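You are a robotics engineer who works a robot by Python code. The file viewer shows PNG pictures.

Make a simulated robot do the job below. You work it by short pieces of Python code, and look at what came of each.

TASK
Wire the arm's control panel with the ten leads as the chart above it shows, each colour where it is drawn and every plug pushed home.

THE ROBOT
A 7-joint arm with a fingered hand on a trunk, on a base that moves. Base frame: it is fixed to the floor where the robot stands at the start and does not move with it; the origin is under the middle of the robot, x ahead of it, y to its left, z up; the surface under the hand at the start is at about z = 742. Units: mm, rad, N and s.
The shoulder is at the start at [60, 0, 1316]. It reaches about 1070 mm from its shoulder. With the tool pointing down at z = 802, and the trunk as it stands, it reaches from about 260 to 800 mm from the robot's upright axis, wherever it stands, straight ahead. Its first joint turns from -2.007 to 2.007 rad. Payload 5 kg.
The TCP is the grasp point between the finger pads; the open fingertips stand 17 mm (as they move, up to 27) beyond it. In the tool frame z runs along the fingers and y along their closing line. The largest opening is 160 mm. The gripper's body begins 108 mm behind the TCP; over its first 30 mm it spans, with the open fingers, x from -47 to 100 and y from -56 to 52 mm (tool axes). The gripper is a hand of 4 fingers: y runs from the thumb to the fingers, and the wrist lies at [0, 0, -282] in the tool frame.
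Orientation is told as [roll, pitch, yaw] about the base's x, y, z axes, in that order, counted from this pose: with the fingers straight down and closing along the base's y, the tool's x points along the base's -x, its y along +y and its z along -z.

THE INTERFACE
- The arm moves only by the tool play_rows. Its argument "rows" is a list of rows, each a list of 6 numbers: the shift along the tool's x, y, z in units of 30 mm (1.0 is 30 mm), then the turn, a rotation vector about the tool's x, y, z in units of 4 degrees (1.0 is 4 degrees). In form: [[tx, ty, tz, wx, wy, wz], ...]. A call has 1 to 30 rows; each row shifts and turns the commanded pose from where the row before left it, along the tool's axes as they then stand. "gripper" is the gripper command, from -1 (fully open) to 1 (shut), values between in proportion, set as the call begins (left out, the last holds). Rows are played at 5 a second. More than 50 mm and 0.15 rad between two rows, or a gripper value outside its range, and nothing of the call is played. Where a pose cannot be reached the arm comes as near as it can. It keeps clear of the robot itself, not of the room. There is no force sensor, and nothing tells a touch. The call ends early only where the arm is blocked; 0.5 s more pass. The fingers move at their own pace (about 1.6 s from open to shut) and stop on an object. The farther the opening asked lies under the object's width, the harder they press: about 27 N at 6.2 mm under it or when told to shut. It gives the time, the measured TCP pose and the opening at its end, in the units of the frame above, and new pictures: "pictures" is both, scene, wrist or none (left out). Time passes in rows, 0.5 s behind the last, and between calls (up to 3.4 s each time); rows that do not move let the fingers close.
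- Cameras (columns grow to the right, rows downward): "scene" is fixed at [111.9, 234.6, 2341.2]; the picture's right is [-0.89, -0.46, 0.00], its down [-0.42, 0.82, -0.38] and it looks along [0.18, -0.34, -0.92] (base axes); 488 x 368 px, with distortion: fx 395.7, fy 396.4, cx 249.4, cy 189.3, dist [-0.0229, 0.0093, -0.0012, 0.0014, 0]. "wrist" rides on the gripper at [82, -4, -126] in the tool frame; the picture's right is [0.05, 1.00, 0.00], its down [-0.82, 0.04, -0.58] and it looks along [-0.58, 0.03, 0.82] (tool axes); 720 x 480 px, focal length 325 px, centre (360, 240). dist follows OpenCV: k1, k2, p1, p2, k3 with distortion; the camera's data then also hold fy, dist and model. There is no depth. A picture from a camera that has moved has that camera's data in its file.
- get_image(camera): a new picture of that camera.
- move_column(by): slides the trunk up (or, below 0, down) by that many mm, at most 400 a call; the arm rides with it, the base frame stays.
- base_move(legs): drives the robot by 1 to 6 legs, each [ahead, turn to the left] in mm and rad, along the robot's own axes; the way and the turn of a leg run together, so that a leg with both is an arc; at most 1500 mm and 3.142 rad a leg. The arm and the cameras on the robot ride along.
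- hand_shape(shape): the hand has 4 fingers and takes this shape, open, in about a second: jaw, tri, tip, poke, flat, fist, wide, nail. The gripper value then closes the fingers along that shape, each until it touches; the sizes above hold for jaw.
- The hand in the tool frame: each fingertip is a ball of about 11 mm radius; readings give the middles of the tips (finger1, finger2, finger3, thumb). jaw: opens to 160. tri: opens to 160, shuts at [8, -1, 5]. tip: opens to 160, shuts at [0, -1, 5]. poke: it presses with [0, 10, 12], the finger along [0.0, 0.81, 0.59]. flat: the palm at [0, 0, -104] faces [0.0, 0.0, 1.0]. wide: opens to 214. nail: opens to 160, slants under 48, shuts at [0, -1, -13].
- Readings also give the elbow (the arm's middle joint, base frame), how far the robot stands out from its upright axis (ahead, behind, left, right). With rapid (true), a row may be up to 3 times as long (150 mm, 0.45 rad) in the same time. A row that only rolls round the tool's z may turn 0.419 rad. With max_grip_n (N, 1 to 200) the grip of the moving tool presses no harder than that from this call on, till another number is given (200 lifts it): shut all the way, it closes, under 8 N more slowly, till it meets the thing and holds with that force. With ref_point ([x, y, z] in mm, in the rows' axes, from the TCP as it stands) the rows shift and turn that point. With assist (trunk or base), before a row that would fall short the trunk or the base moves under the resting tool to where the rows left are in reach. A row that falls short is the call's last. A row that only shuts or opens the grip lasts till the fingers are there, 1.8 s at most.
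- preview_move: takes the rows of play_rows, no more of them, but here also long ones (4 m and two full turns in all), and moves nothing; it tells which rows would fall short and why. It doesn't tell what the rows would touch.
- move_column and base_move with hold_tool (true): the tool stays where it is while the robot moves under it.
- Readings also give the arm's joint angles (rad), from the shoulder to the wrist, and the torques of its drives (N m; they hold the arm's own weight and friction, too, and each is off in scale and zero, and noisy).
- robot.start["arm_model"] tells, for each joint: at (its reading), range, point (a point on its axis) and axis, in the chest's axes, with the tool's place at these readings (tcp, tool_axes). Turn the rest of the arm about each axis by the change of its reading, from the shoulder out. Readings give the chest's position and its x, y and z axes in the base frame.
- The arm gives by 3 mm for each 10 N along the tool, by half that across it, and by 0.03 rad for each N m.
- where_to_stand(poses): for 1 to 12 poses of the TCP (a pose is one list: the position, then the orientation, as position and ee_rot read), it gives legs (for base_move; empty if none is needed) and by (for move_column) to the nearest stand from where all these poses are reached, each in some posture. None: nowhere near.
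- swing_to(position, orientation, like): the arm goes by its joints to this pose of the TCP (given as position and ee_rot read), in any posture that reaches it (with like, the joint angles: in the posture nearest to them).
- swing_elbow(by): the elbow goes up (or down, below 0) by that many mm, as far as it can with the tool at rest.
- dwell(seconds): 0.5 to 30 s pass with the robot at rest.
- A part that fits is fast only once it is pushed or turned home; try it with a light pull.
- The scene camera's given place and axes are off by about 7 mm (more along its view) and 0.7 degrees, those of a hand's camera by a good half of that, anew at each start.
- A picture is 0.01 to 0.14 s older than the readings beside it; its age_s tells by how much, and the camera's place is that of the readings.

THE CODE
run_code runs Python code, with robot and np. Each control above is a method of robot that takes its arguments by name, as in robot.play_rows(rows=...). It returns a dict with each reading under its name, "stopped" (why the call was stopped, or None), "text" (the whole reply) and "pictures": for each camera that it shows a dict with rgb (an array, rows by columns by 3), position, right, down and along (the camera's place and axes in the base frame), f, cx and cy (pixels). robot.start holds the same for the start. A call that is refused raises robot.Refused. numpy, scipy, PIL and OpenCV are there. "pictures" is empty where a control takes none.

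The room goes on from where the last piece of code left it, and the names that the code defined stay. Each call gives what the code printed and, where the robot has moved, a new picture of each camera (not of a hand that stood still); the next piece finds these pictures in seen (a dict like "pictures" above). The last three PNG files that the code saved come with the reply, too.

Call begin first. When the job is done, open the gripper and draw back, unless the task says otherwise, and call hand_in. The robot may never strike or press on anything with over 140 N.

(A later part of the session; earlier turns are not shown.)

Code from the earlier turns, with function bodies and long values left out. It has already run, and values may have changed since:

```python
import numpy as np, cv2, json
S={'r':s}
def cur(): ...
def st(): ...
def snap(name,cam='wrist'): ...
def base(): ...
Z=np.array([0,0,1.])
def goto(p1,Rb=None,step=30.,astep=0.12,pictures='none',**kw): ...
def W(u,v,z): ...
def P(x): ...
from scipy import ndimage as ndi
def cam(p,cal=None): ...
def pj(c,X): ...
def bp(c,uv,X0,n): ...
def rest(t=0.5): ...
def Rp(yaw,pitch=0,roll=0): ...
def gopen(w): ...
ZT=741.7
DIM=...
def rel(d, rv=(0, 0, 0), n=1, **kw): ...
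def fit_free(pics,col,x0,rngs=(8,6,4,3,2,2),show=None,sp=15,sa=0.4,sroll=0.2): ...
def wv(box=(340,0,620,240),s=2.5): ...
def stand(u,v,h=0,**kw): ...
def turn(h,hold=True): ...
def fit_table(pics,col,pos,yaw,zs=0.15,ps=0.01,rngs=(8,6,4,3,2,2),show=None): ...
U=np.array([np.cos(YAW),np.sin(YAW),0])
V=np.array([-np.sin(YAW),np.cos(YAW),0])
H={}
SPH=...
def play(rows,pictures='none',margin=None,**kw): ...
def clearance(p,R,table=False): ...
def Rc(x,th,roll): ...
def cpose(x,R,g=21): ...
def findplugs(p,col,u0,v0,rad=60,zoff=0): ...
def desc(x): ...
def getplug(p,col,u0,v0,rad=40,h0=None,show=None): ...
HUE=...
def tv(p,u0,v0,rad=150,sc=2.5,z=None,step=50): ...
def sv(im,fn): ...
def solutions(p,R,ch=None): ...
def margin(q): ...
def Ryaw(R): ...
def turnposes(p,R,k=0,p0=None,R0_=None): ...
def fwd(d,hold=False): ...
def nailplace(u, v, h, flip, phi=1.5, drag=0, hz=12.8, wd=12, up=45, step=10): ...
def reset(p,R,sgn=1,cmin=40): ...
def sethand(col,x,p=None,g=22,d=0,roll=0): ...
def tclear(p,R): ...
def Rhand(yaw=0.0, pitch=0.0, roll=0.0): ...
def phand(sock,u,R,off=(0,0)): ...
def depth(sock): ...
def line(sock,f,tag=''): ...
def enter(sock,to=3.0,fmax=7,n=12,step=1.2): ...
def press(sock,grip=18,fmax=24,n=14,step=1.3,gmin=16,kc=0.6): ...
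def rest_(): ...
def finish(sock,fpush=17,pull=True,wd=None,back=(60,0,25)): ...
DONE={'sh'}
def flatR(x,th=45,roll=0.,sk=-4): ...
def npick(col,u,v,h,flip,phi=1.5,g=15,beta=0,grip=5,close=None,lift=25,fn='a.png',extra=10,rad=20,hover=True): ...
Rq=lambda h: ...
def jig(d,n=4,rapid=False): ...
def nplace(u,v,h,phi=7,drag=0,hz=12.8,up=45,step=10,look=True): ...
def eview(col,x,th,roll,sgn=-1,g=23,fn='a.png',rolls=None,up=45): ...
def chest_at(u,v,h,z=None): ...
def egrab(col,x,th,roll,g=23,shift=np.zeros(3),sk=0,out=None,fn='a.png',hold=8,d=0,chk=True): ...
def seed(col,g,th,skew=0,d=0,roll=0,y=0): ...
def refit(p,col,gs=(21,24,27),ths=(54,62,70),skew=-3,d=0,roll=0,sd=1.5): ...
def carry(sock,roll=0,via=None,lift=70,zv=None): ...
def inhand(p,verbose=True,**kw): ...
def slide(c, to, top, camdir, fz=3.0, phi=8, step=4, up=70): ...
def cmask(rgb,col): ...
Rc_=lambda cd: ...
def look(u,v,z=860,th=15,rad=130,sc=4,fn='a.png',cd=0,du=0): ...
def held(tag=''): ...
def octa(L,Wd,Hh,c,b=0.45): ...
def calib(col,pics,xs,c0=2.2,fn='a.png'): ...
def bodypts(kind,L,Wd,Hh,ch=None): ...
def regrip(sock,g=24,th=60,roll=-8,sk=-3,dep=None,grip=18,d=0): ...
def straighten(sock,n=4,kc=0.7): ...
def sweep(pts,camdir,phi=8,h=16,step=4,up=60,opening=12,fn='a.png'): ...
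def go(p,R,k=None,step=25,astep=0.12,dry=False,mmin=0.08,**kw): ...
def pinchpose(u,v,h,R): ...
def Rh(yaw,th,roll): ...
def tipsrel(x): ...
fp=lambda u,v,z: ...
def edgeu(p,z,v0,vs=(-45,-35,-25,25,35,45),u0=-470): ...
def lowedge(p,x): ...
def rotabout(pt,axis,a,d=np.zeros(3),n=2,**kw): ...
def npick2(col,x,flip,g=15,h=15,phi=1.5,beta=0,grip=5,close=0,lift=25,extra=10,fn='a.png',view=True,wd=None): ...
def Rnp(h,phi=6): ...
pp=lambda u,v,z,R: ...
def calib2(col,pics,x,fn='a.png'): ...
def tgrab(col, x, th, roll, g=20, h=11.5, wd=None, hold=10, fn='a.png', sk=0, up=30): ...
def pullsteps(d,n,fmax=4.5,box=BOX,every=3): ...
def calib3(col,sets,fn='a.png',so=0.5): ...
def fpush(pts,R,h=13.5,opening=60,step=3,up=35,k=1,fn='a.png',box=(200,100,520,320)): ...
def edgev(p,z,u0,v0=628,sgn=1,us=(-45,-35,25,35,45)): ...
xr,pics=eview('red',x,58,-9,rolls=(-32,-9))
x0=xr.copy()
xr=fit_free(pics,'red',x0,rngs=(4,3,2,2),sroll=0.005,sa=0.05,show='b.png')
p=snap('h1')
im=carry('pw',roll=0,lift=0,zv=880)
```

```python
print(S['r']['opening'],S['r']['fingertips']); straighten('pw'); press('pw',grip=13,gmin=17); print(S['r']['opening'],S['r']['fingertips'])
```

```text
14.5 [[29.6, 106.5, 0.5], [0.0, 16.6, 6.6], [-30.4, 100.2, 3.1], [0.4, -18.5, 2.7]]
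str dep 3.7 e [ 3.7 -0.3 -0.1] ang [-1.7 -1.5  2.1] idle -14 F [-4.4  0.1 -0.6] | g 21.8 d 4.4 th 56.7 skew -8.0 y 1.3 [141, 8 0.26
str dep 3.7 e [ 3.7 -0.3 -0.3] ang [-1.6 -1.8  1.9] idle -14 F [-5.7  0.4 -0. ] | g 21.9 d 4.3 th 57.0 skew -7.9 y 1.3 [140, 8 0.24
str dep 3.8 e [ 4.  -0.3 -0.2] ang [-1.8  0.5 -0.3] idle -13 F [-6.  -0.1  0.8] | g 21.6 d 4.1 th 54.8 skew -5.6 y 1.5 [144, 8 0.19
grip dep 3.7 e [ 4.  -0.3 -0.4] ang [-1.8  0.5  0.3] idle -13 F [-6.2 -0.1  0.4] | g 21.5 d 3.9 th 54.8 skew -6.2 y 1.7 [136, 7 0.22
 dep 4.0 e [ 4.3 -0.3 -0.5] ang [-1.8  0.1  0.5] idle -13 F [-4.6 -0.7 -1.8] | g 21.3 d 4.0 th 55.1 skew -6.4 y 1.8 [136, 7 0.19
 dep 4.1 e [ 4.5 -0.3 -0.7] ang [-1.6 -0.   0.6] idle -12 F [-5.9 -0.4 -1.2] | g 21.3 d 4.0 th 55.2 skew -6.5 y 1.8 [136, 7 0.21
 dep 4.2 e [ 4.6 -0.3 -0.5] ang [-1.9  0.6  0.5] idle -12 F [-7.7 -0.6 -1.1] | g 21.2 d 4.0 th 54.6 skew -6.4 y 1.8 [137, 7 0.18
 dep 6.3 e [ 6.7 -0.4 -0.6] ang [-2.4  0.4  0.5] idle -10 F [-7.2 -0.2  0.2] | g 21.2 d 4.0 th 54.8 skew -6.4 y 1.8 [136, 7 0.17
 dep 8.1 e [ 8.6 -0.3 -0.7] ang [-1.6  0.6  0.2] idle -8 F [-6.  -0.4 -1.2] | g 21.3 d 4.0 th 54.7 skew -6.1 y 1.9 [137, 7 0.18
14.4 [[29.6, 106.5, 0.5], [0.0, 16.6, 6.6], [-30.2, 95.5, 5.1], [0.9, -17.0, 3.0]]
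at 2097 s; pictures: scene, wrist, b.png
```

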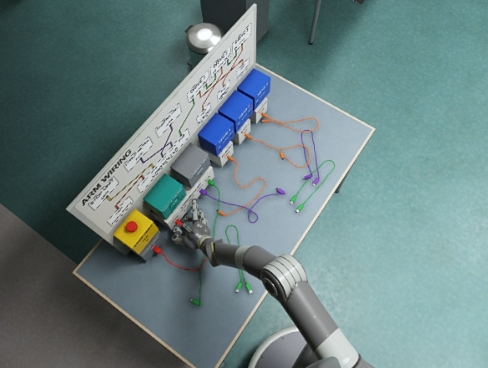

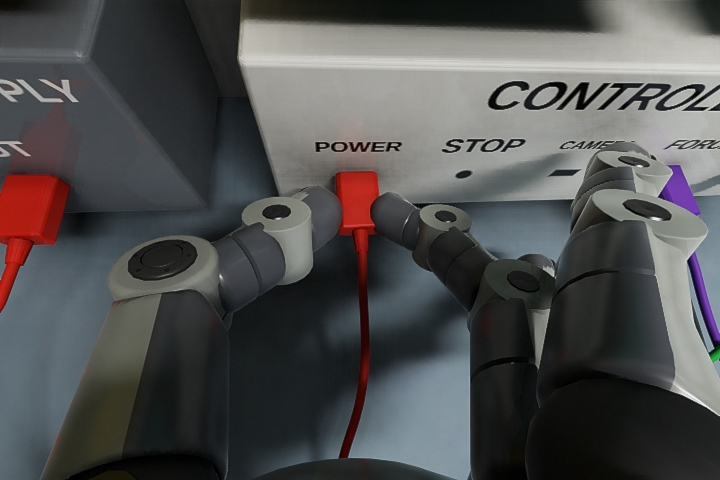

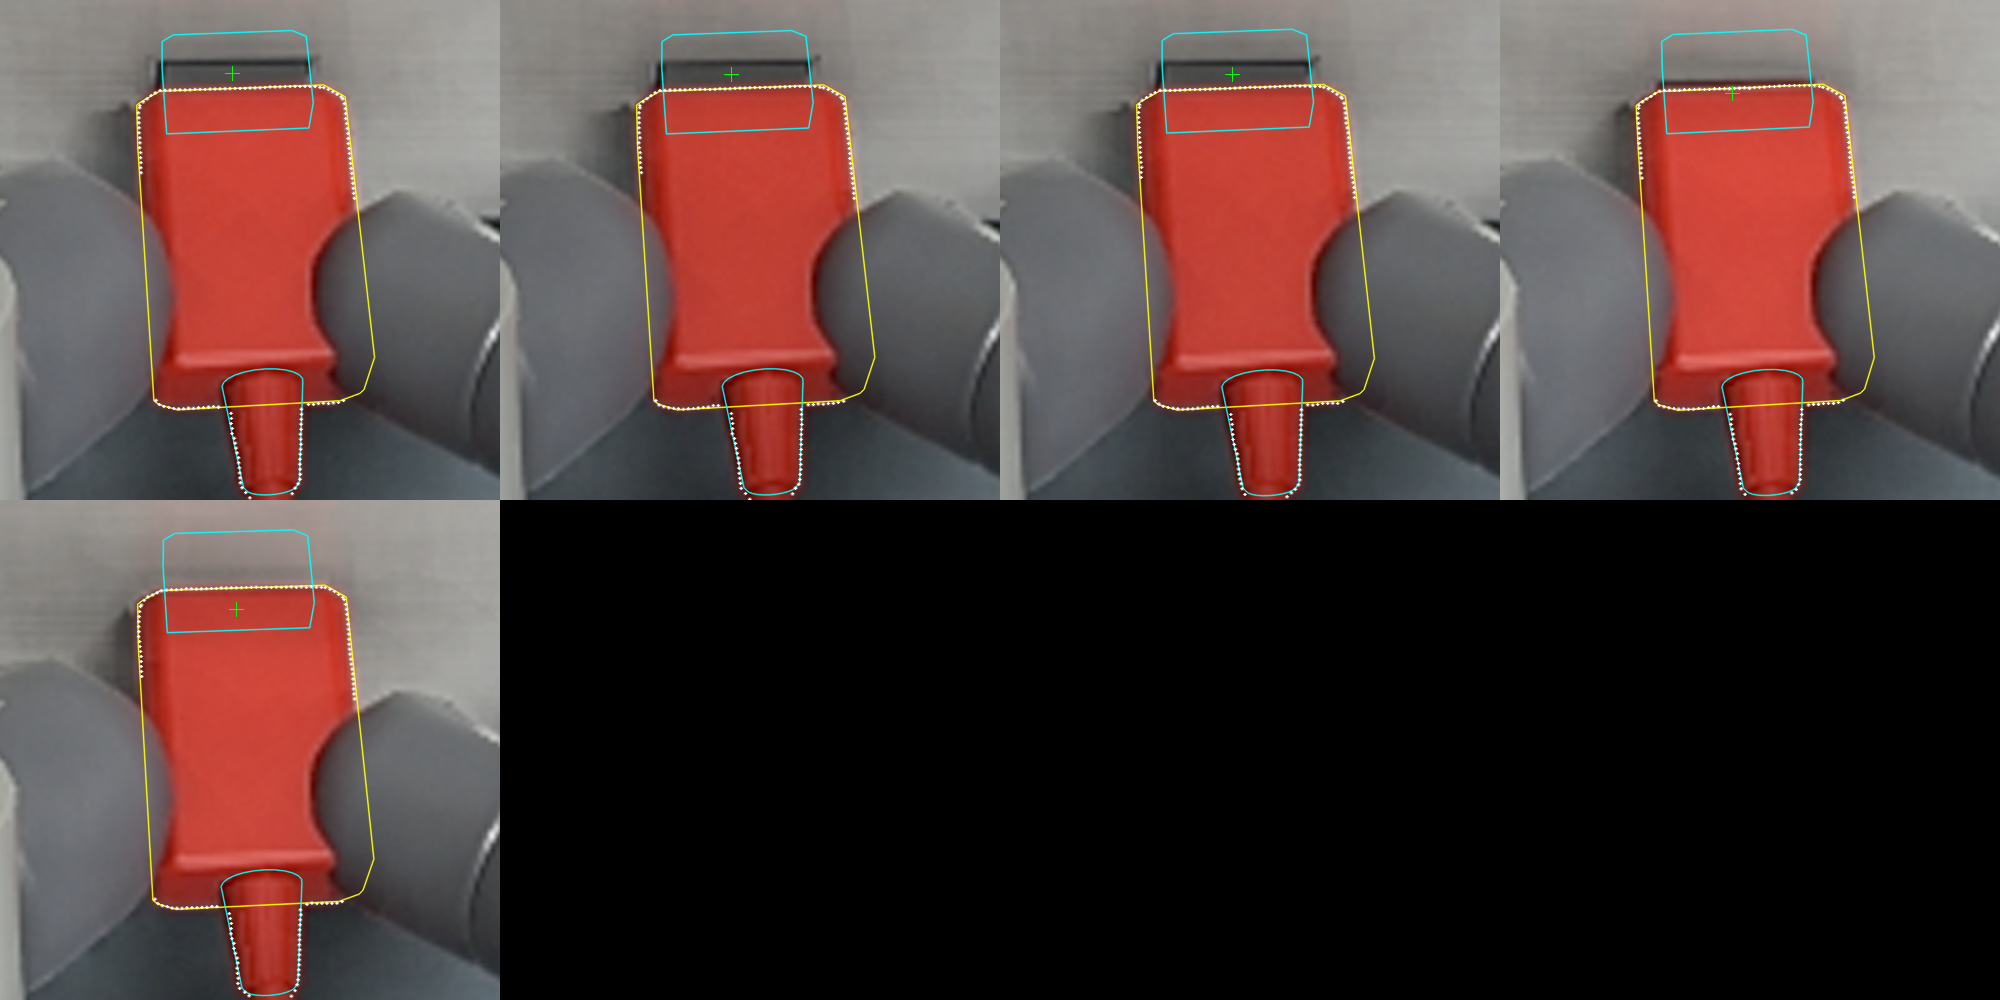

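```python
finish('pw',fpush=14); DONE.add('pw'); sv(wv((100,60,620,300),2.5),'a.png')
```

```text
push dep 8.7 e [ 9.1 -0.3 -0.6] ang [-1.6  0.1  0.4] idle -8 F [-8.6 -0.   0.3] | g 21.3 d 4.1 th 55.1 skew -6.3 y 1.9 [136, 7 0.18
push dep 8.9 e [ 9.3 -0.4 -0.8] ang [-1.1 -0.4 -0.1] idle -7 F [-11.3   0.6   1. ] | g 20.8 d 4.2 th 55.5 skew -5.9 y 1.9 [137, 7 0.17
push dep 8.9 e [ 9.3 -0.4 -0.8] ang [-0.8 -0.4 -0. ] idle -7 F [-13.1   0.1   1.5] | g 20.8 d 4.2 th 55.5 skew -5.9 y 1.9 [137, 7 0.19
push dep 8.9 e [ 9.5 -0.5 -1. ] ang [-1.7 -0.3 -0.1] idle -7 F [-15.6   0.6   2.3] | g 20.2 d 4.2 th 55.4 skew -5.8 y 2.2 [134, 7 0.18
ease dep 9.0 e [ 9.4 -0.5 -0.7] ang [-1.9 -0.4 -0.2] idle -7 F [-4.8 -0.2 -0. ] | g 20.5 d 4.3 th 55.5 skew -5.7 y 2.1 [137, 7 0.16
pull dep 9.0 e [ 9.4 -0.4 -0.6] ang [-1.8 -0.1 -0.1] idle -7 F [ 3.  -0.2 -2.1] | g 21.0 d 4.4 th 55.5 skew -5.7 y 1.8 [137, 7 0.17
pull dep 8.9 e [ 9.4 -0.4 -0.7] ang [-1.4 -0.3 -0.2] idle -8 F [ 0.3 -0.2  1.1] | g 21.3 d 4.4 th 55.7 skew -5.7 y 1.5 [143, 8 0.2
pull dep 8.8 e [ 9.  -0.4 -0.3] ang [-1.6  0.6 -0.6] idle -9 F [ 6.7 -1.3 -1.1] | g 21.9 d 4.1 th 54.8 skew -5.2 y 1.2 [141, 8 0.14
re dep 8.6 e [ 9.1 -0.4 -0.7] ang [-1.5  0.6 -0.2] idle -8 F [-1.   0.4 -1.7] | g 21.2 d 4.1 th 54.6 skew -5.6 y 1.5 [141, 8 0.16
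re dep 8.6 e [ 9.1 -0.4 -0.7] ang [-1.7  0.8 -0.1] idle -7 F [-3.7 -0.1 -2.2] | g 20.7 d 4.0 th 54.4 skew -5.7 y 1.7 [141, 8 0.17
ease dep 8.7 e [ 9.1 -0.4 -0.6] ang [-1.8  0.6 -0.3] idle -8 F [-1.9  0.5 -1.6] | g 20.9 d 4.0 th 54.6 skew -5.5 y 1.7 [141, 8 0.15
home depth 8.9 under pull 8.77110903120496
at 2107 s; pictures: scene, wrist, a.png
```

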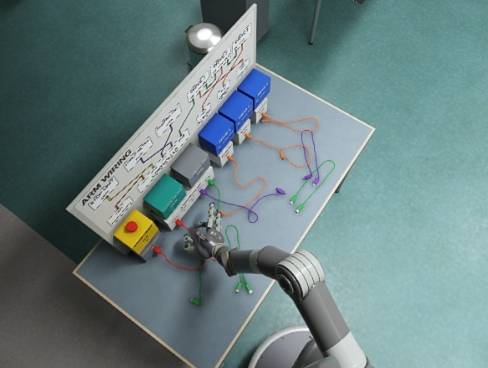

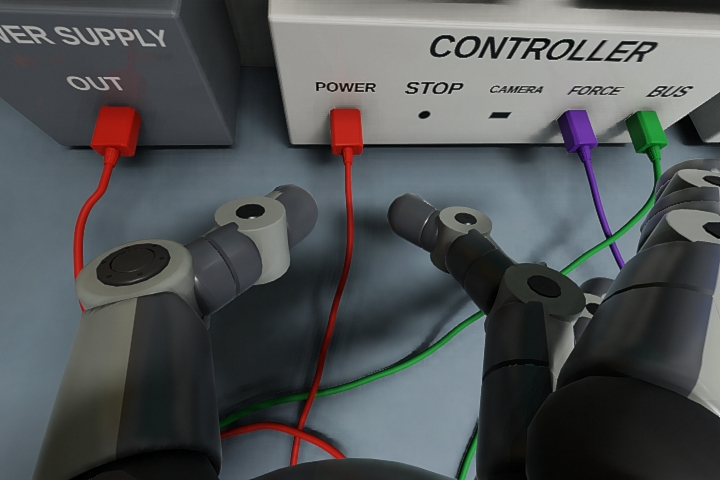

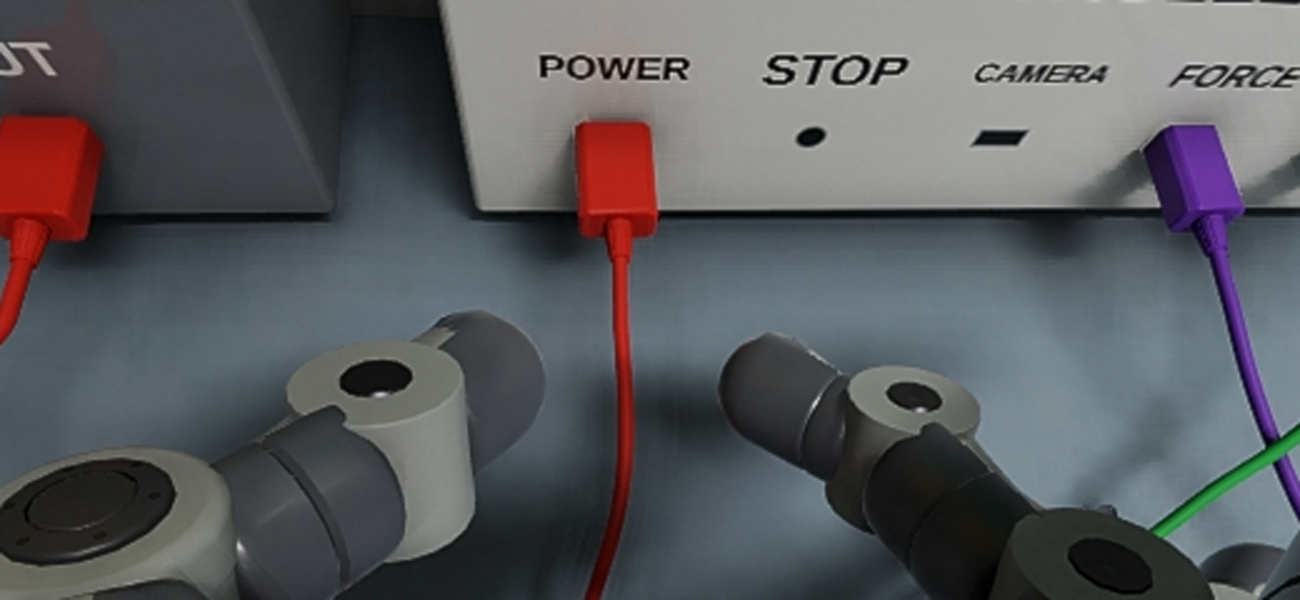

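```python
goto(W(-200,220,900),cur()[1]); go(W(-500,-80,1000),Rh(-55,58,0)); go(W(-800,-180,1000),Rh(-85,58,0)); st()
fwd(-610); turn(0,hold=False); st(); p=snap('a')
```

```text
[(-30, {'q': array([-0.13,  0.36,  0.03,  2.47,  0.41, -0.83,  1.67]), 'margin': np.float64(0.05), 'q6min': np.float64(0.82), 'err': np.float64(0.001)}), (330, {'q': array([-0.16,  0.36,  0.  ,  2.47, -3.17, -5.46,  4.39]), 'margin': np.float64(-2.6), 'q6min': np.float64(0.79), 'err': np.float64(0.304)})]
preview: every row is in reach | fingertips at the last pose, as now bent (base frame): [[-351.0, -344.0, 1036.0], [-254.0, -356.0, 997.0], [-347.0, -315.0, 984.0], [-200.0, -359.0, 996.0]]
pos [-226.4, -353.8, 1001.0] rot [0.055, 1.015, 1.518] open 33.9 q [-0.288, 0.37, -0.138, 2.473, 0.363, -0.826, 1.759] t 2115.5
base [-855.26 1056.93] -90.3 None []
base [-852.77 1055.65] 0.5 None []
pos [509.2, 858.6, 999.0] rot [0.059, 1.013, 3.1] open 33.9 q [-0.29, 0.37, -0.136, 2.475, 0.37, -0.829, 1.758] t 2123.6
at 2124 s; pictures: scene, wrist
```

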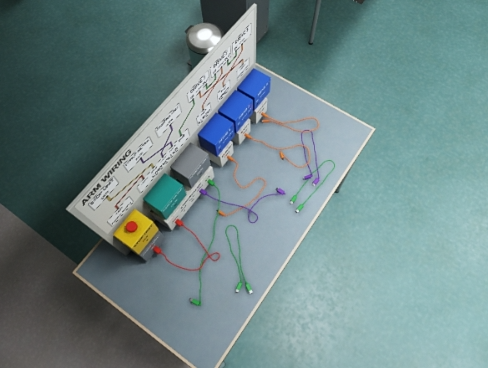

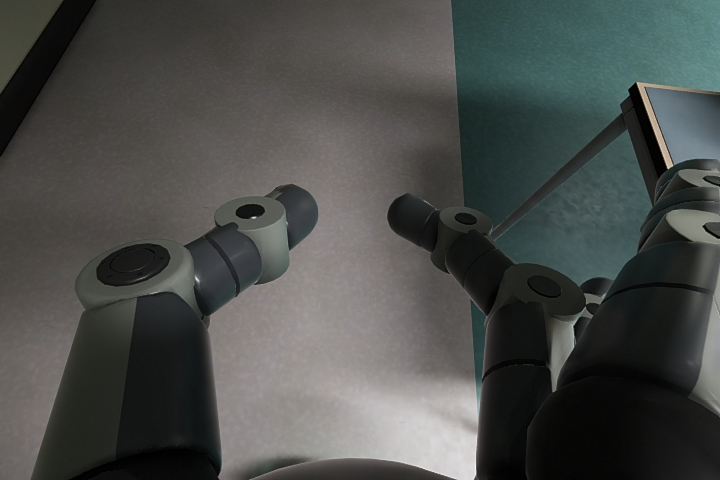

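```python
c=cam(p); print([P(bp(c,q,np.zeros(3),Z)).round() for q in ((0,157),(95,0),(360,0),(455,0))], P(np.array([1250,-1300,0.])),P(np.array([1080,-1560,0.])))
go(cur()[0]+U*60+Z*40,Rh(-15,92,0),gripper=-1); rest(); p=snap('a')
```

```text
[array([ 389., 2465.,    0.]), array([1341., 2469.,    0.]), array([1600., 1162.,    0.]), array([1706.,  629.,    0.])] [ 789.36 -924.15    0.  ] [  654.87 -1204.17     0.  ]
at 2126 s; pictures: scene, wrist
```

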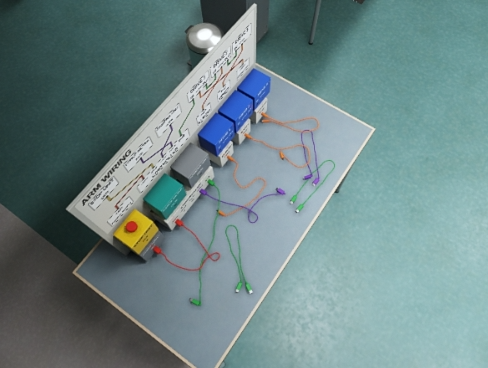

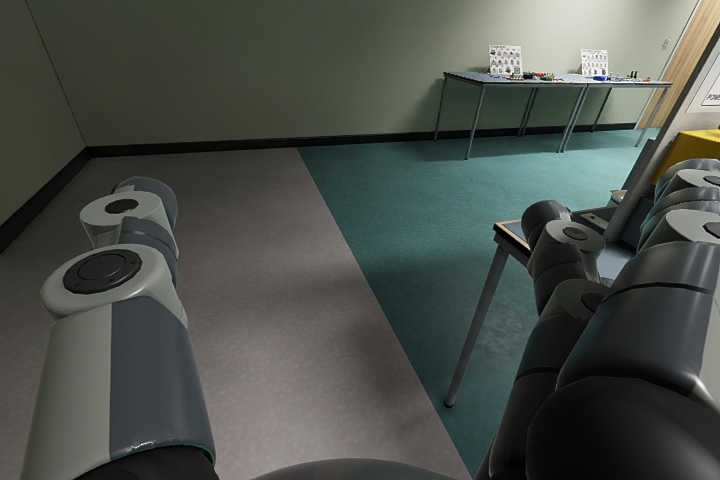

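```python
go(cur()[0]-U*60-Z*40,Rh(0,58,0)); fwd(1470); turn(-90,hold=False); fwd(500); st()
go(W(380,-60,960),Rh(-115,50,0)); rest(); p=snap('a'); sv(tv(p,200,-230,260,2,step=50),'a.png')
```

```text
base [ 629.54 1071.41] 0.6 None []
base [ 630.56 1072.05] -89.2 None []
base [635.64 574.73] -89.2 None []
pos [1274.7, -421.3, 998.3] rot [0.063, 1.013, 1.453] open 159.8 q [-0.305, 0.375, -0.089, 2.461, 0.578, -0.833, 1.66] t 2141.4
at 2146 s; pictures: scene, wrist, a.png
```

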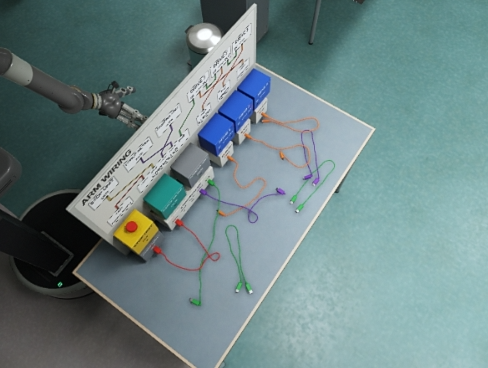

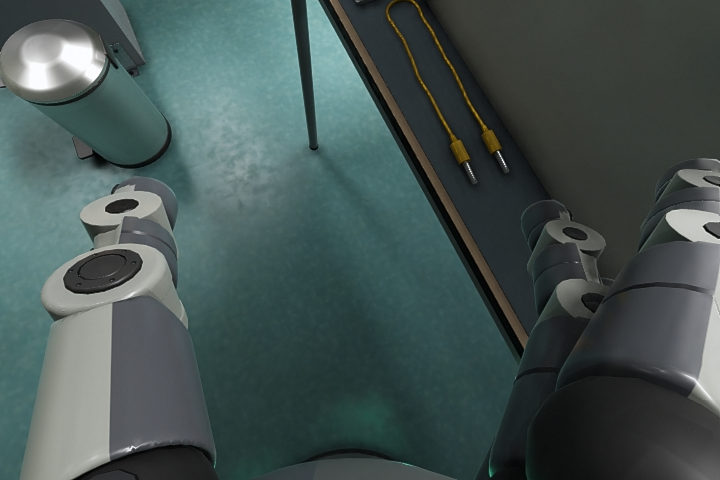

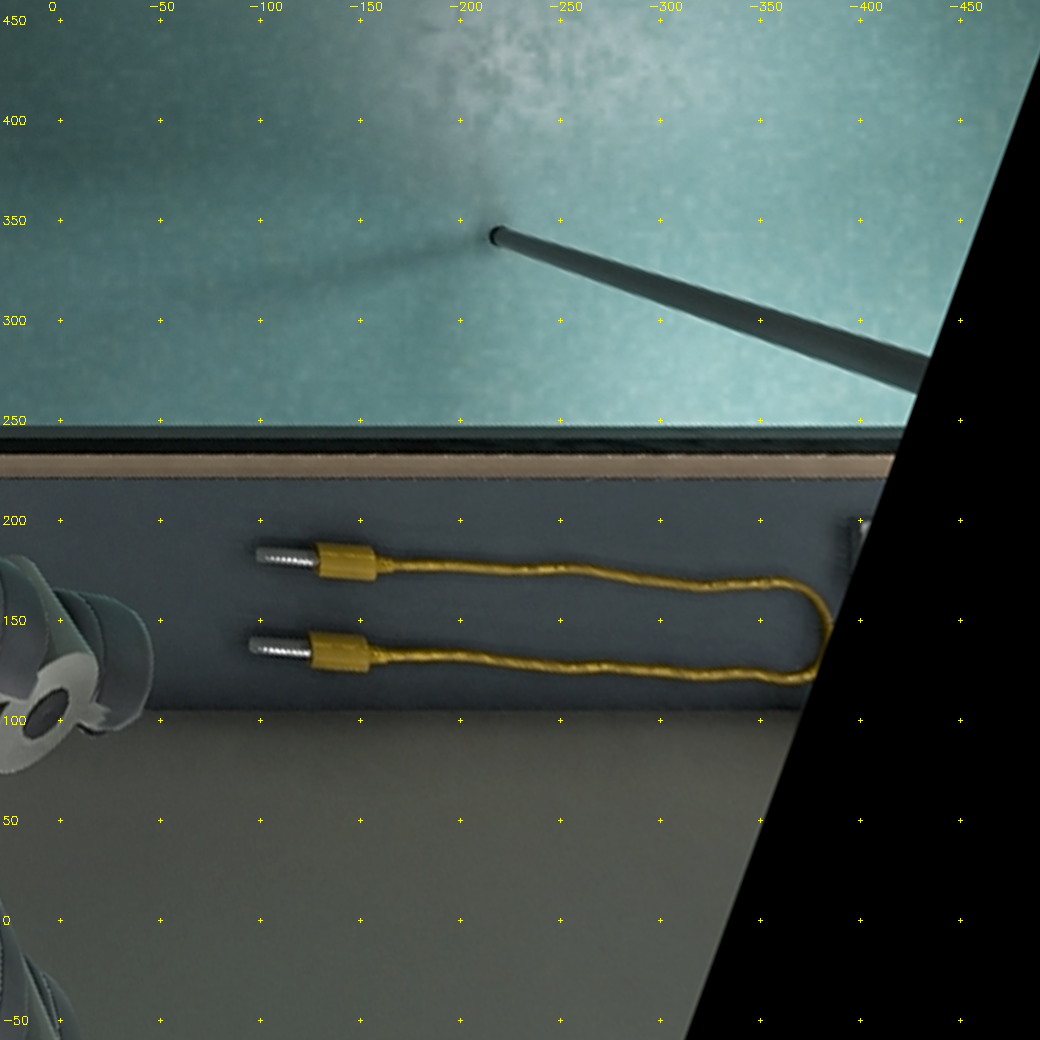

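```python
c=cam(p); print('bin',[P(bp(c,q,np.zeros(3),Z)).round() for q in ((135,168),(171,135),(100,155),(82,160),(314,150))])
print(S['r']['text'].split('stands out')[1][:40])
for (bu,bv) in ((590,-330),(590,-420),(680,-400),(760,-380)):
    ch=chest_at(bu,bv,90)
    for pv in (-150,-50,100):
        print(bu,bv,pv,[(r,[(float(round(margin(q),2)),q[[0,3,6]].round(1).tolist()) for q in solutions(W(229,pv,ZT+8),Rh(90,58,r),ch) if q[5]<0][:1]) for r in (18,26)])
```

```text
bin [array([ 808., -800.,    0.]), array([ 658., -878.,    0.]), array([ 900., -894.,    0.]), array([ 959., -898.,    0.]), array([ 208., -623.,    0.])]
: [699.0, 302.0, 345.0, 391.0]
chest pos
590 -330 -150 [(18, [(0.04, [-1.9, 2.1, 2.4])]), (26, [(0.02, [-1.9, 2.2, 2.6])])]
590 -330 -50 [(18, [(0.33, [-1.6, 2.2, 2.5])]), (26, [(0.3, [-1.6, 2.2, 2.7])])]
590 -330 100 [(18, [(0.43, [-1.2, 2.1, 2.4])]), (26, [(0.4, [-1.2, 2.2, 2.6])])]
590 -420 -150 [(18, [(0.3, [-1.7, 2.2, 2.5])]), (26, [(0.29, [-1.7, 2.2, 2.7])])]
590 -420 -50 [(18, [(0.39, [-1.4, 2.2, 2.4])]), (26, [(0.33, [-1.3, 2.2, 2.7])])]
590 -420 100 [(18, [(0.54, [-1.0, 2.0, 2.3])]), (26, [(0.51, [-1.0, 2.1, 2.5])])]
680 -400 -150 [(18, [(0.27, [-1.7, 2.0, 2.2])]), (26, [(0.26, [-1.7, 2.0, 2.4])])]
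680 -400 -50 [(18, [(0.51, [-1.4, 2.0, 2.2])]), (26, [(0.51, [-1.4, 2.0, 2.4])])]
680 -400 100 [(18, [(0.74, [-1.1, 1.8, 2.0])]), (26, [(0.69, [-1.1, 1.9, 2.3])])]
760 -380 -150 [(18, [(0.25, [-1.7, 1.7, 2.0])]), (26, [(0.24, [-1.7, 1.8, 2.2])])]
760 -380 -50 [(18, [(0.45, [-1.5, 1.7, 1.9])]), (26, [(0.45, [-1.5, 1.8, 2.2])])]
760 -380 100 [(18, [(0.73, [-1.2, 1.6, 1.8])]), (26, [(0.74, [-1.2, 1.7, 2.1])])]
at 2146 s; pictures: none, as the robot has not moved
```

```python
go(W(600,-60,1000),Rh(-90,58,0)); turn(0,hold=False); turn(90,hold=False); b=P(np.r_[base()[:2],0]); stand(625,-370,90,back=True); st()
go(W(300,-60,900),Rh(90,45,15)); go(W(260,-150,860),Rh(90,45,15)); rest(); p=snap('a'); sv(tv(p,190,-170,110,4,step=20),'a.png')
```

```text
base [634.1  575.64] 0.8 None []
base [633.5  571.02] 90.4 None []
base [ 630.97 -372.64] 90.6 None []
pos [1286.0, -103.5, 1001.1] rot [0.054, 1.012, -1.712] open 159.8 q [-0.012, 0.375, -0.087, 2.449, 0.206, -0.806, 1.785] t 2161.7
[(1, {'q': array([-1.39,  0.51, -0.01,  2.53,  1.55, -0.89,  1.98]), 'margin': np.float64(-0.15), 'q6min': np.float64(0.82), 'err': np.float64(0.0)})]
preview: would fall short: row 1, 2, 3, 4, 5, 6 (row 1: joint 4 at its end (1 is at the shoulder); short by 11.0 mm and 0.0 rad; another posture of the arm reaches the last pose; with assist the robot looks fo
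Traceback (most recent call last):
  File "code270", line 2, in <module>
    go(W(300,-60,900),Rh(90,45,15)); go(W(260,-150,860),Rh(90,45,15)); rest(); p=snap('a'); sv(tv(p,190,-170,110,4,step=20),'a.png')
    ~~^^^^^^^^^^^^^^^^^^^^^^^^^^^^^
  File "code172", line 14, in go
    if 'short' in t.split('\n')[0] and 'no row' not in t: raise RuntimeError('no way')
                                                          ^^^^^^^^^^^^^^^^^^^^^^^^^^^^
RuntimeError: no way
at 2162 s; pictures: scene, wrist
```

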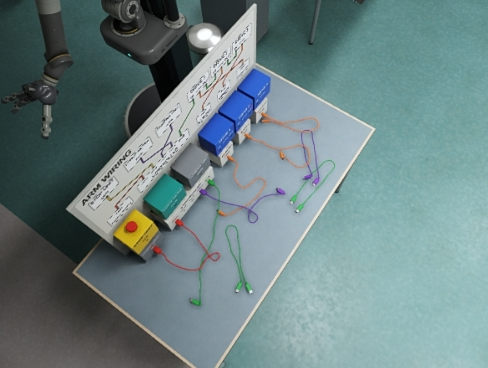

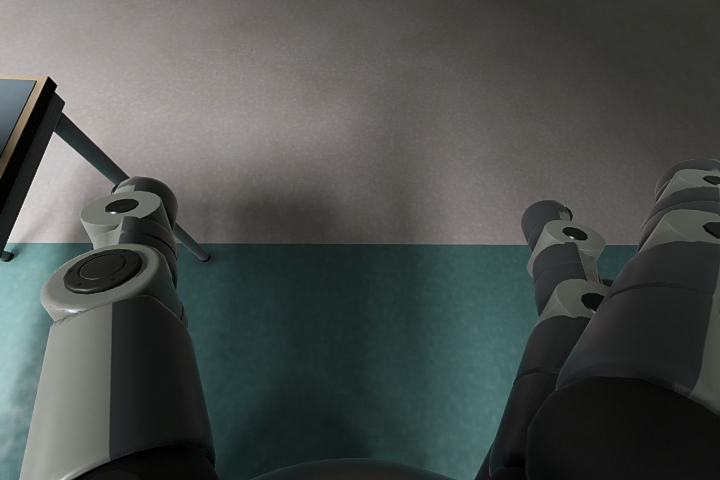

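```python
go(W(420,280,880),Rh(90,52,10)); go(W(270,50,860),Rh(90,45,10)); go(W(250,-140,850),Rh(90,45,10)); rest(); p=snap('a'); sv(tv(p,190,-170,110,4,step=20),'a.png'); st()
```

```text
pos [815.9, -452.6, 849.5] rot [-0.185, 0.769, -1.873] open 159.8 q [-1.262, 0.752, 0.384, 2.32, 1.887, -1.222, 1.941] t 2171.4
at 2171 s; pictures: scene, wrist, a.png
```

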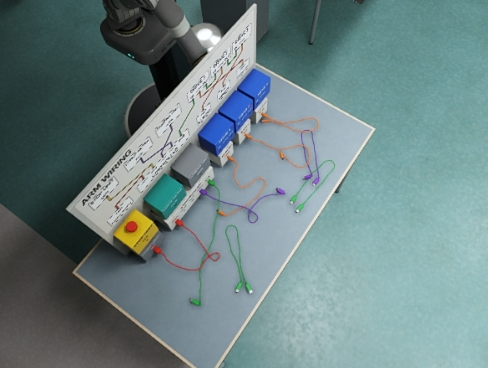

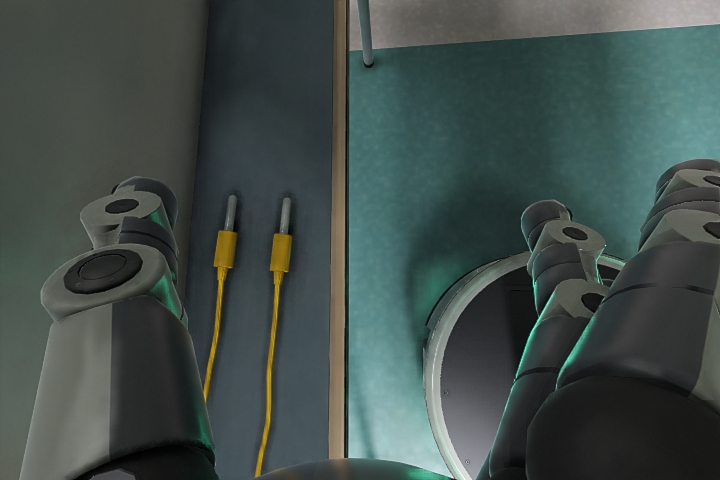

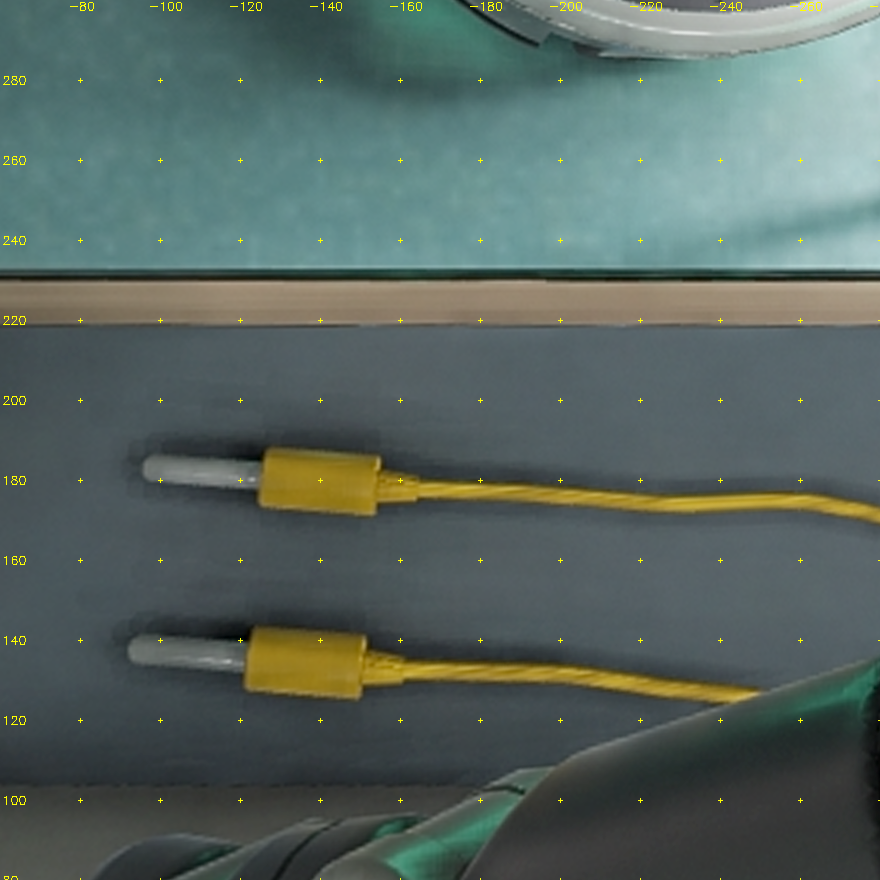

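```python
DIM['yellow']=('cyl',28,15,15,30); HUE['yellow']=(0.6,0.6,-1)
x=getplug(p,'yellow',180,-125,20,show='b.png')
def edgeb(p,z,v0,u0=230,vs=(-60,-45,40,55)):
    c=cam(p); g=p['rgb'].astype(np.float32); g=g[...,0]*1.5-g[...,2]*0.5; out=[]; us=np.arange(u0-7,u0+7,.1)
    for dv in vs:
        xy=pj(c,np.array([W(u,v0+dv,z) for u in us])).astype(np.float32); pr=cv2.remap(g,xy[None,:,0],xy[None,:,1],cv2.INTER_CUBIC)[0]
        out.append(us[(-ndi.gaussian_filter1d(pr,4,order=1)).argmax()])
    return np.round(out,1)
print(edgeb(p,ZT,-130))
fpush([(158,-143),(175,-144),(190,-145)],Rh(90,45,16),h=13.5,opening=160,k=3,up=0,box=(60,100,380,320))
```

```text
plug yellow P [ 182.3  -127.19  749.2 ] yaw 85.5 pitch,roll [-0.02  0.  ] bias -1.47 n 57 med 0.06
[229.5 229.4 229.2 229.2]
clear [ 48.  76.  40.  57. 114.  85.  79.  23.   3.  59.]
[ -2.3 -29.9 -43.5  15. ] [ 0.3 -0.4  0.7]
[-5.1  2.   7.7]
at 2181 s; pictures: scene, wrist, b.png, a.png
```

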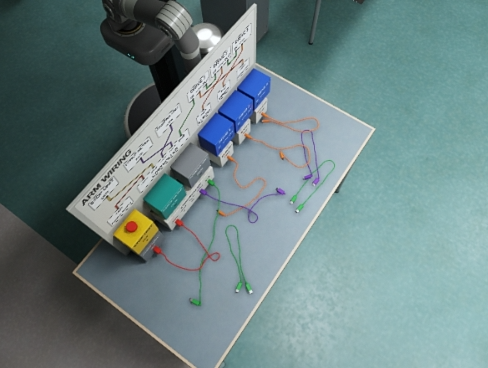

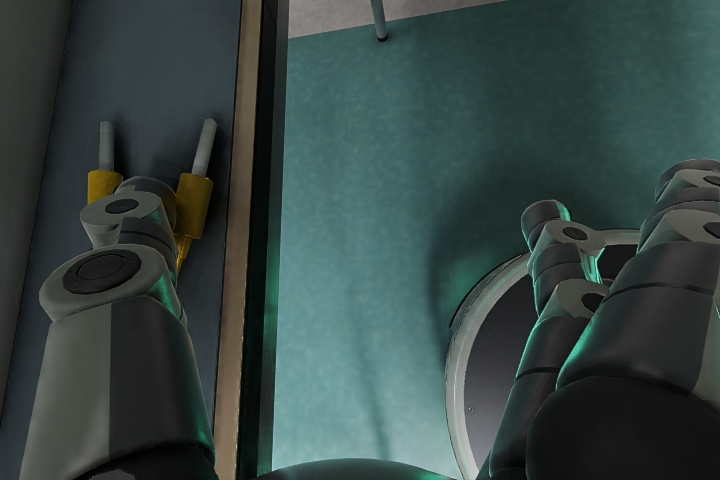

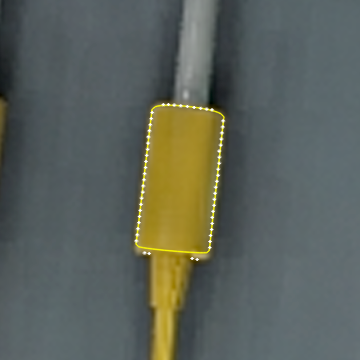

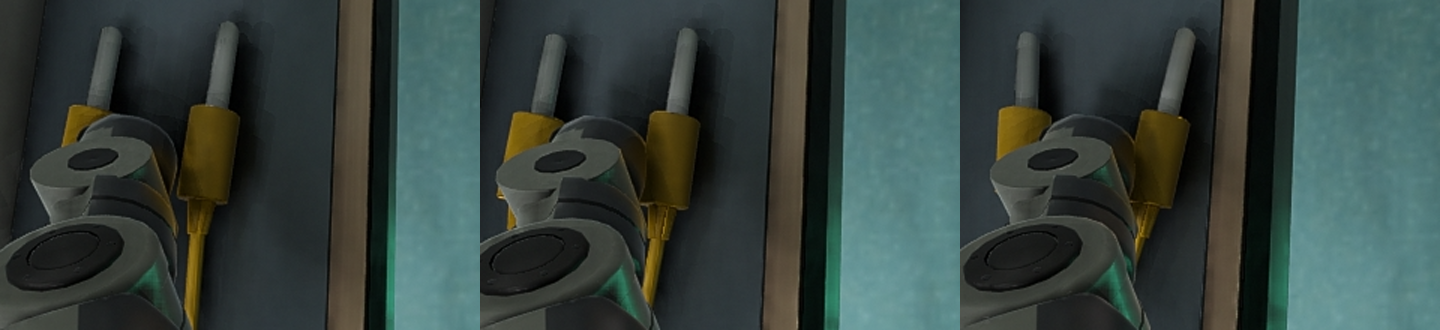

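```python
DIM['yellow']=('cyl',28,14,14,30)
rel(Z*45,n=5); goto(W(225,-150,835),Rh(90,45,10),12); rest(); p=snap('a'); sv(tv(p,190,-170,90,5,step=20),'a.png'); print([desc(o[0]) for o in findplugs(p,'yellow',190,-135,60)])
```

```text
['(155.3,-124.0) h100.0', '(214.9,-131.7) h75.0']
at 2185 s; pictures: scene, wrist, a.png
```

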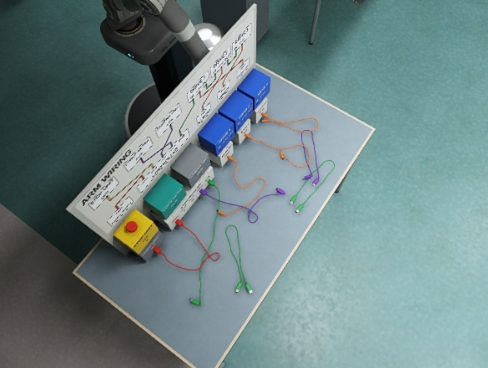

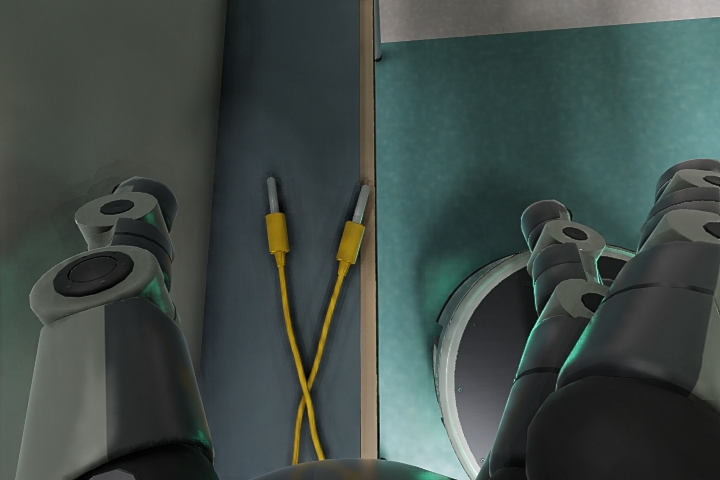

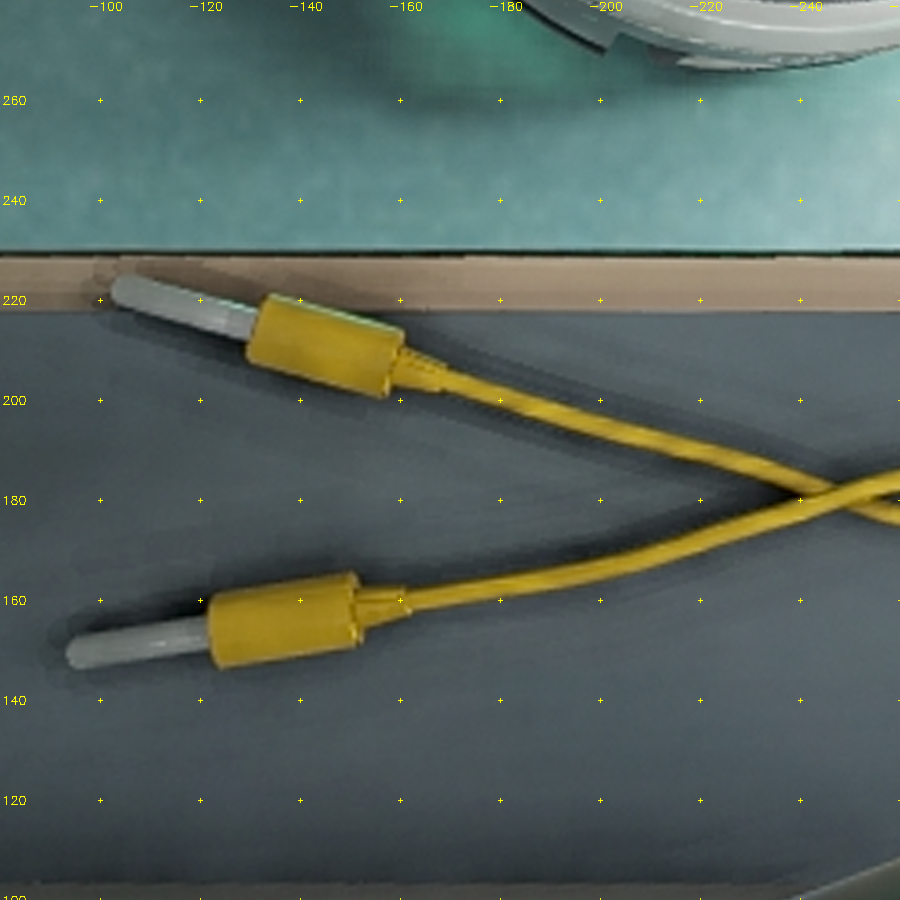

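```python
fpush([(186,-151),(198,-154),(206.5,-156)],Rh(84,38,20),h=13.5,opening=130,k=3,up=30,box=(60,100,380,320))
goto(W(228,-150,830),Rh(90,45,10),12); rest(); p=snap('a'); x=getplug(p,'yellow',228,-133,25,show='b.png'); print(edgeb(p,ZT,-150))
```

```text
clear [ 60.  86.  51.  66. 120.  91.  85.  30.   6.  68.]
[-14.9 -32.2 -49.4  13.8] [ 0.4 -0.2  1.5]
[-0.6 -0.1  1.7]
plug yellow P [ 233.68 -137.95  748.7 ] yaw 63.0 pitch,roll [-0.01 -0.  ] bias -0.75 n 62 med 0.08
[227.8 227.8 227.9 228. ]
at 2198 s; pictures: scene, wrist, a.png, b.png
```

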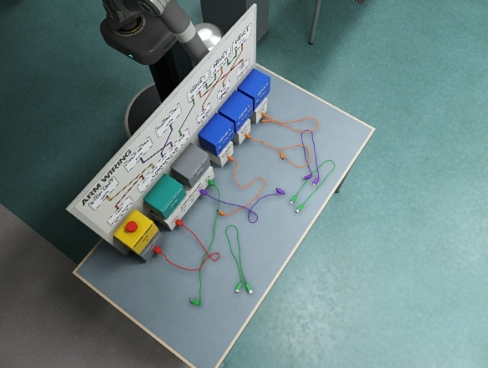

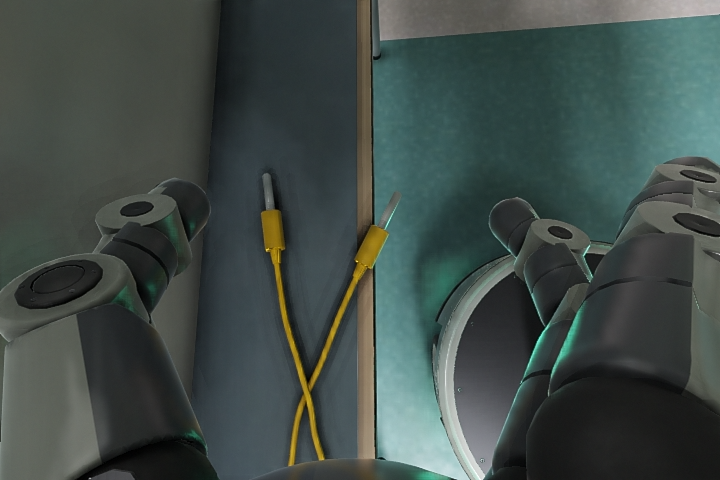

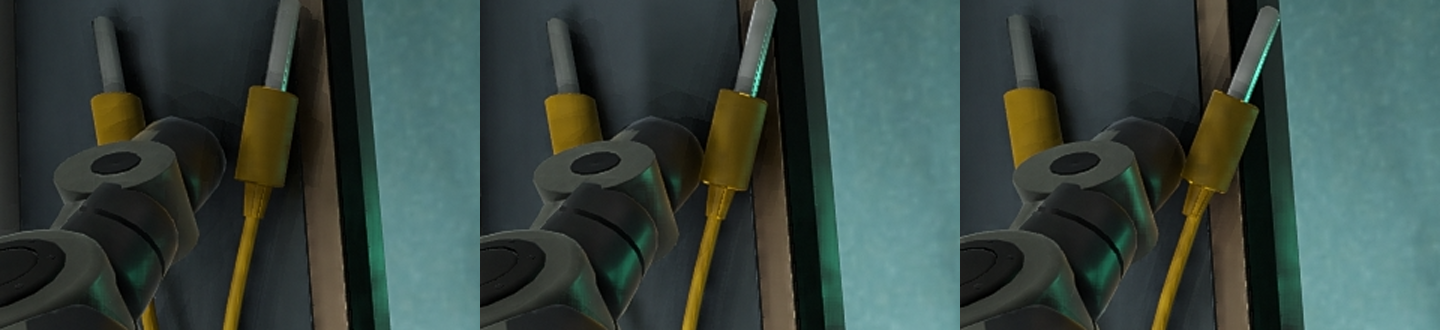

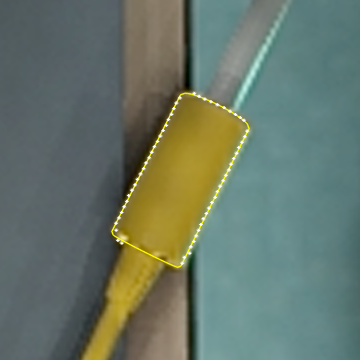

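```python
for th,rl,sk in ((58,22,0),(58,26,6),(54,24,6),(50,24,4),(48,22,0)):
    y=x.copy(); y[3]+=np.radians(sk); R=Rc(y,th,rl); pg=cpose(x,R,22)
    cl=clearance(pg,R); SP=SPH[:,:3]@R.T+pg; C=np.array([P(s) for s in SP])
    d=np.hypot(np.maximum(C[:,0]-228,0),np.maximum(C[:,2]-ZT,0))-SPH[:,3]
    print(th,rl,sk,'board',round(cl[0]),cl[1],'table',d[[2,6,7,8,13,14,15,16,17]].round(),[(float(round(margin(q),2)),q.round(1).tolist()) for q in solutions(pg,R) if q[5]<0][:1])
```

```text
58 22 0 board -25 5 table [34. 49.  3. 57. 57. 18. 38. 20. 18.] [(0.23, [-1.7, 1.2, 0.0, 1.8, 2.5, -1.3, 2.2])]
58 26 6 board 9 5 table [32. 49.  1. 59. 63. 26. 42. 22. 24.] [(0.2, [-1.8, 1.2, 0.0, 1.8, 2.3, -1.3, 2.3])]
54 24 6 board 15 5 table [41. 56.  9. 64. 66. 29. 43. 22. 26.] [(0.22, [-1.7, 1.1, 0.0, 1.9, 2.3, -1.2, 2.2])]
50 24 4 board 17 5 table [48. 61. 16. 69. 67. 28. 45. 23. 27.] [(0.24, [-1.7, 1.1, 0.0, 1.9, 2.3, -1.1, 2.2])]
48 22 0 board 2 5 table [52. 63. 21. 71. 65. 23. 44. 22. 25.] [(0.26, [-1.7, 1.1, 0.0, 1.9, 2.3, -1.1, 2.1])]
at 2198 s; pictures: none, as the robot has not moved
```

```python
y=x.copy(); y[3]+=np.radians(6); play([[0]*6]*2,gripper=gopen(28),max_grip_n=3); pics=[]
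for rl in (42,24):
    R=Rc(y,54,rl); goto(cpose(x,R,22)+Z*22+Rp(y[3],0,np.radians(rl))[:,2]*20,R,15); rest(); pics.append(snap('v%d'%len(pics)))
xy_=fit_free(pics+[p],'yellow',x,rngs=(8,6,4,3,2,2),show='b.png'); print(edgeb(pics[1],ZT,-150))
```

```text
plug yellow P [ 233.54 -134.6   742.03] yaw 65.0 pitch,roll [-1.48 -0.  ] n 177 med 0.55 sd [0.17 0.22 0.54] [0.72 1.56 0.06]
[228.5 228.5 228.5 228.6]
at 2206 s; pictures: scene, wrist, b.png
```

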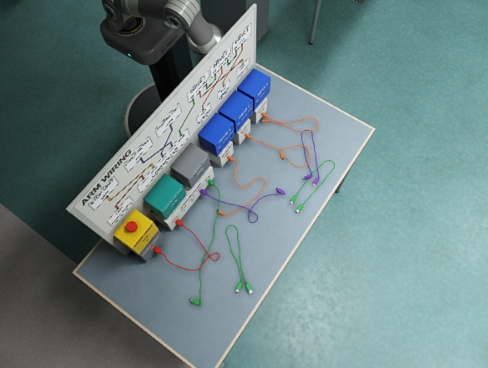

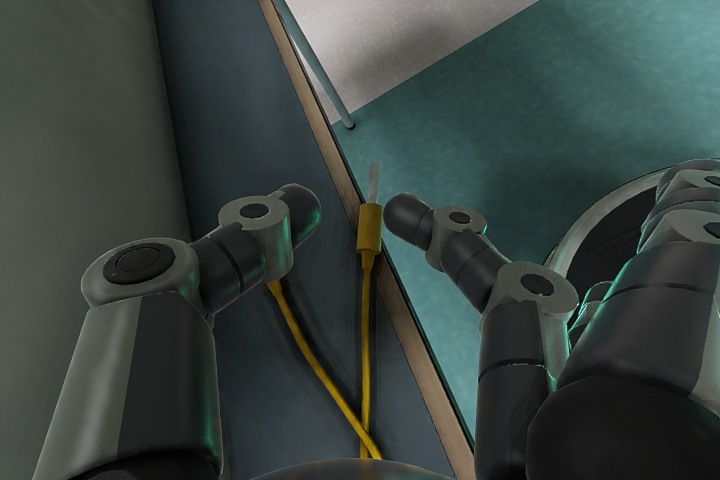

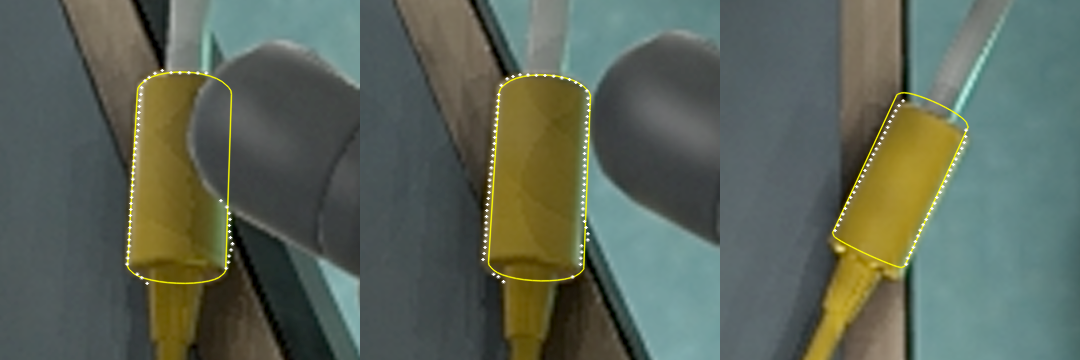

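```python
xa=fit_free(pics,'yellow',x,rngs=(8,6,4,3,2,2),show='a.png')
xb=fit_table([pics[1]],'yellow',x[:3],x[3],rngs=(6,4,3,2,2),show='b.png'); xc=fit_table([pics[0]],'yellow',x[:3],x[3],rngs=(6,4,3,2,2))
```

```text
plug yellow P [ 233.28 -133.58  740.52] yaw 63.9 pitch,roll [-1.42 -0.  ] n 125 med 0.18 sd [0.16 0.2  0.43] [0.84 1.55 0.06]
plug yellow P [ 234.26 -137.89  748.7 ] yaw 63.4 pitch,roll [-0.01 -0.  ] bias -0.44 n 75 med 0.16
plug yellow P [ 236.99 -139.73  748.7 ] yaw 62.5 pitch,roll [ 0. -0.] bias -0.24 n 54 med 0.14
at 2206 s; pictures: a.png, b.png
```

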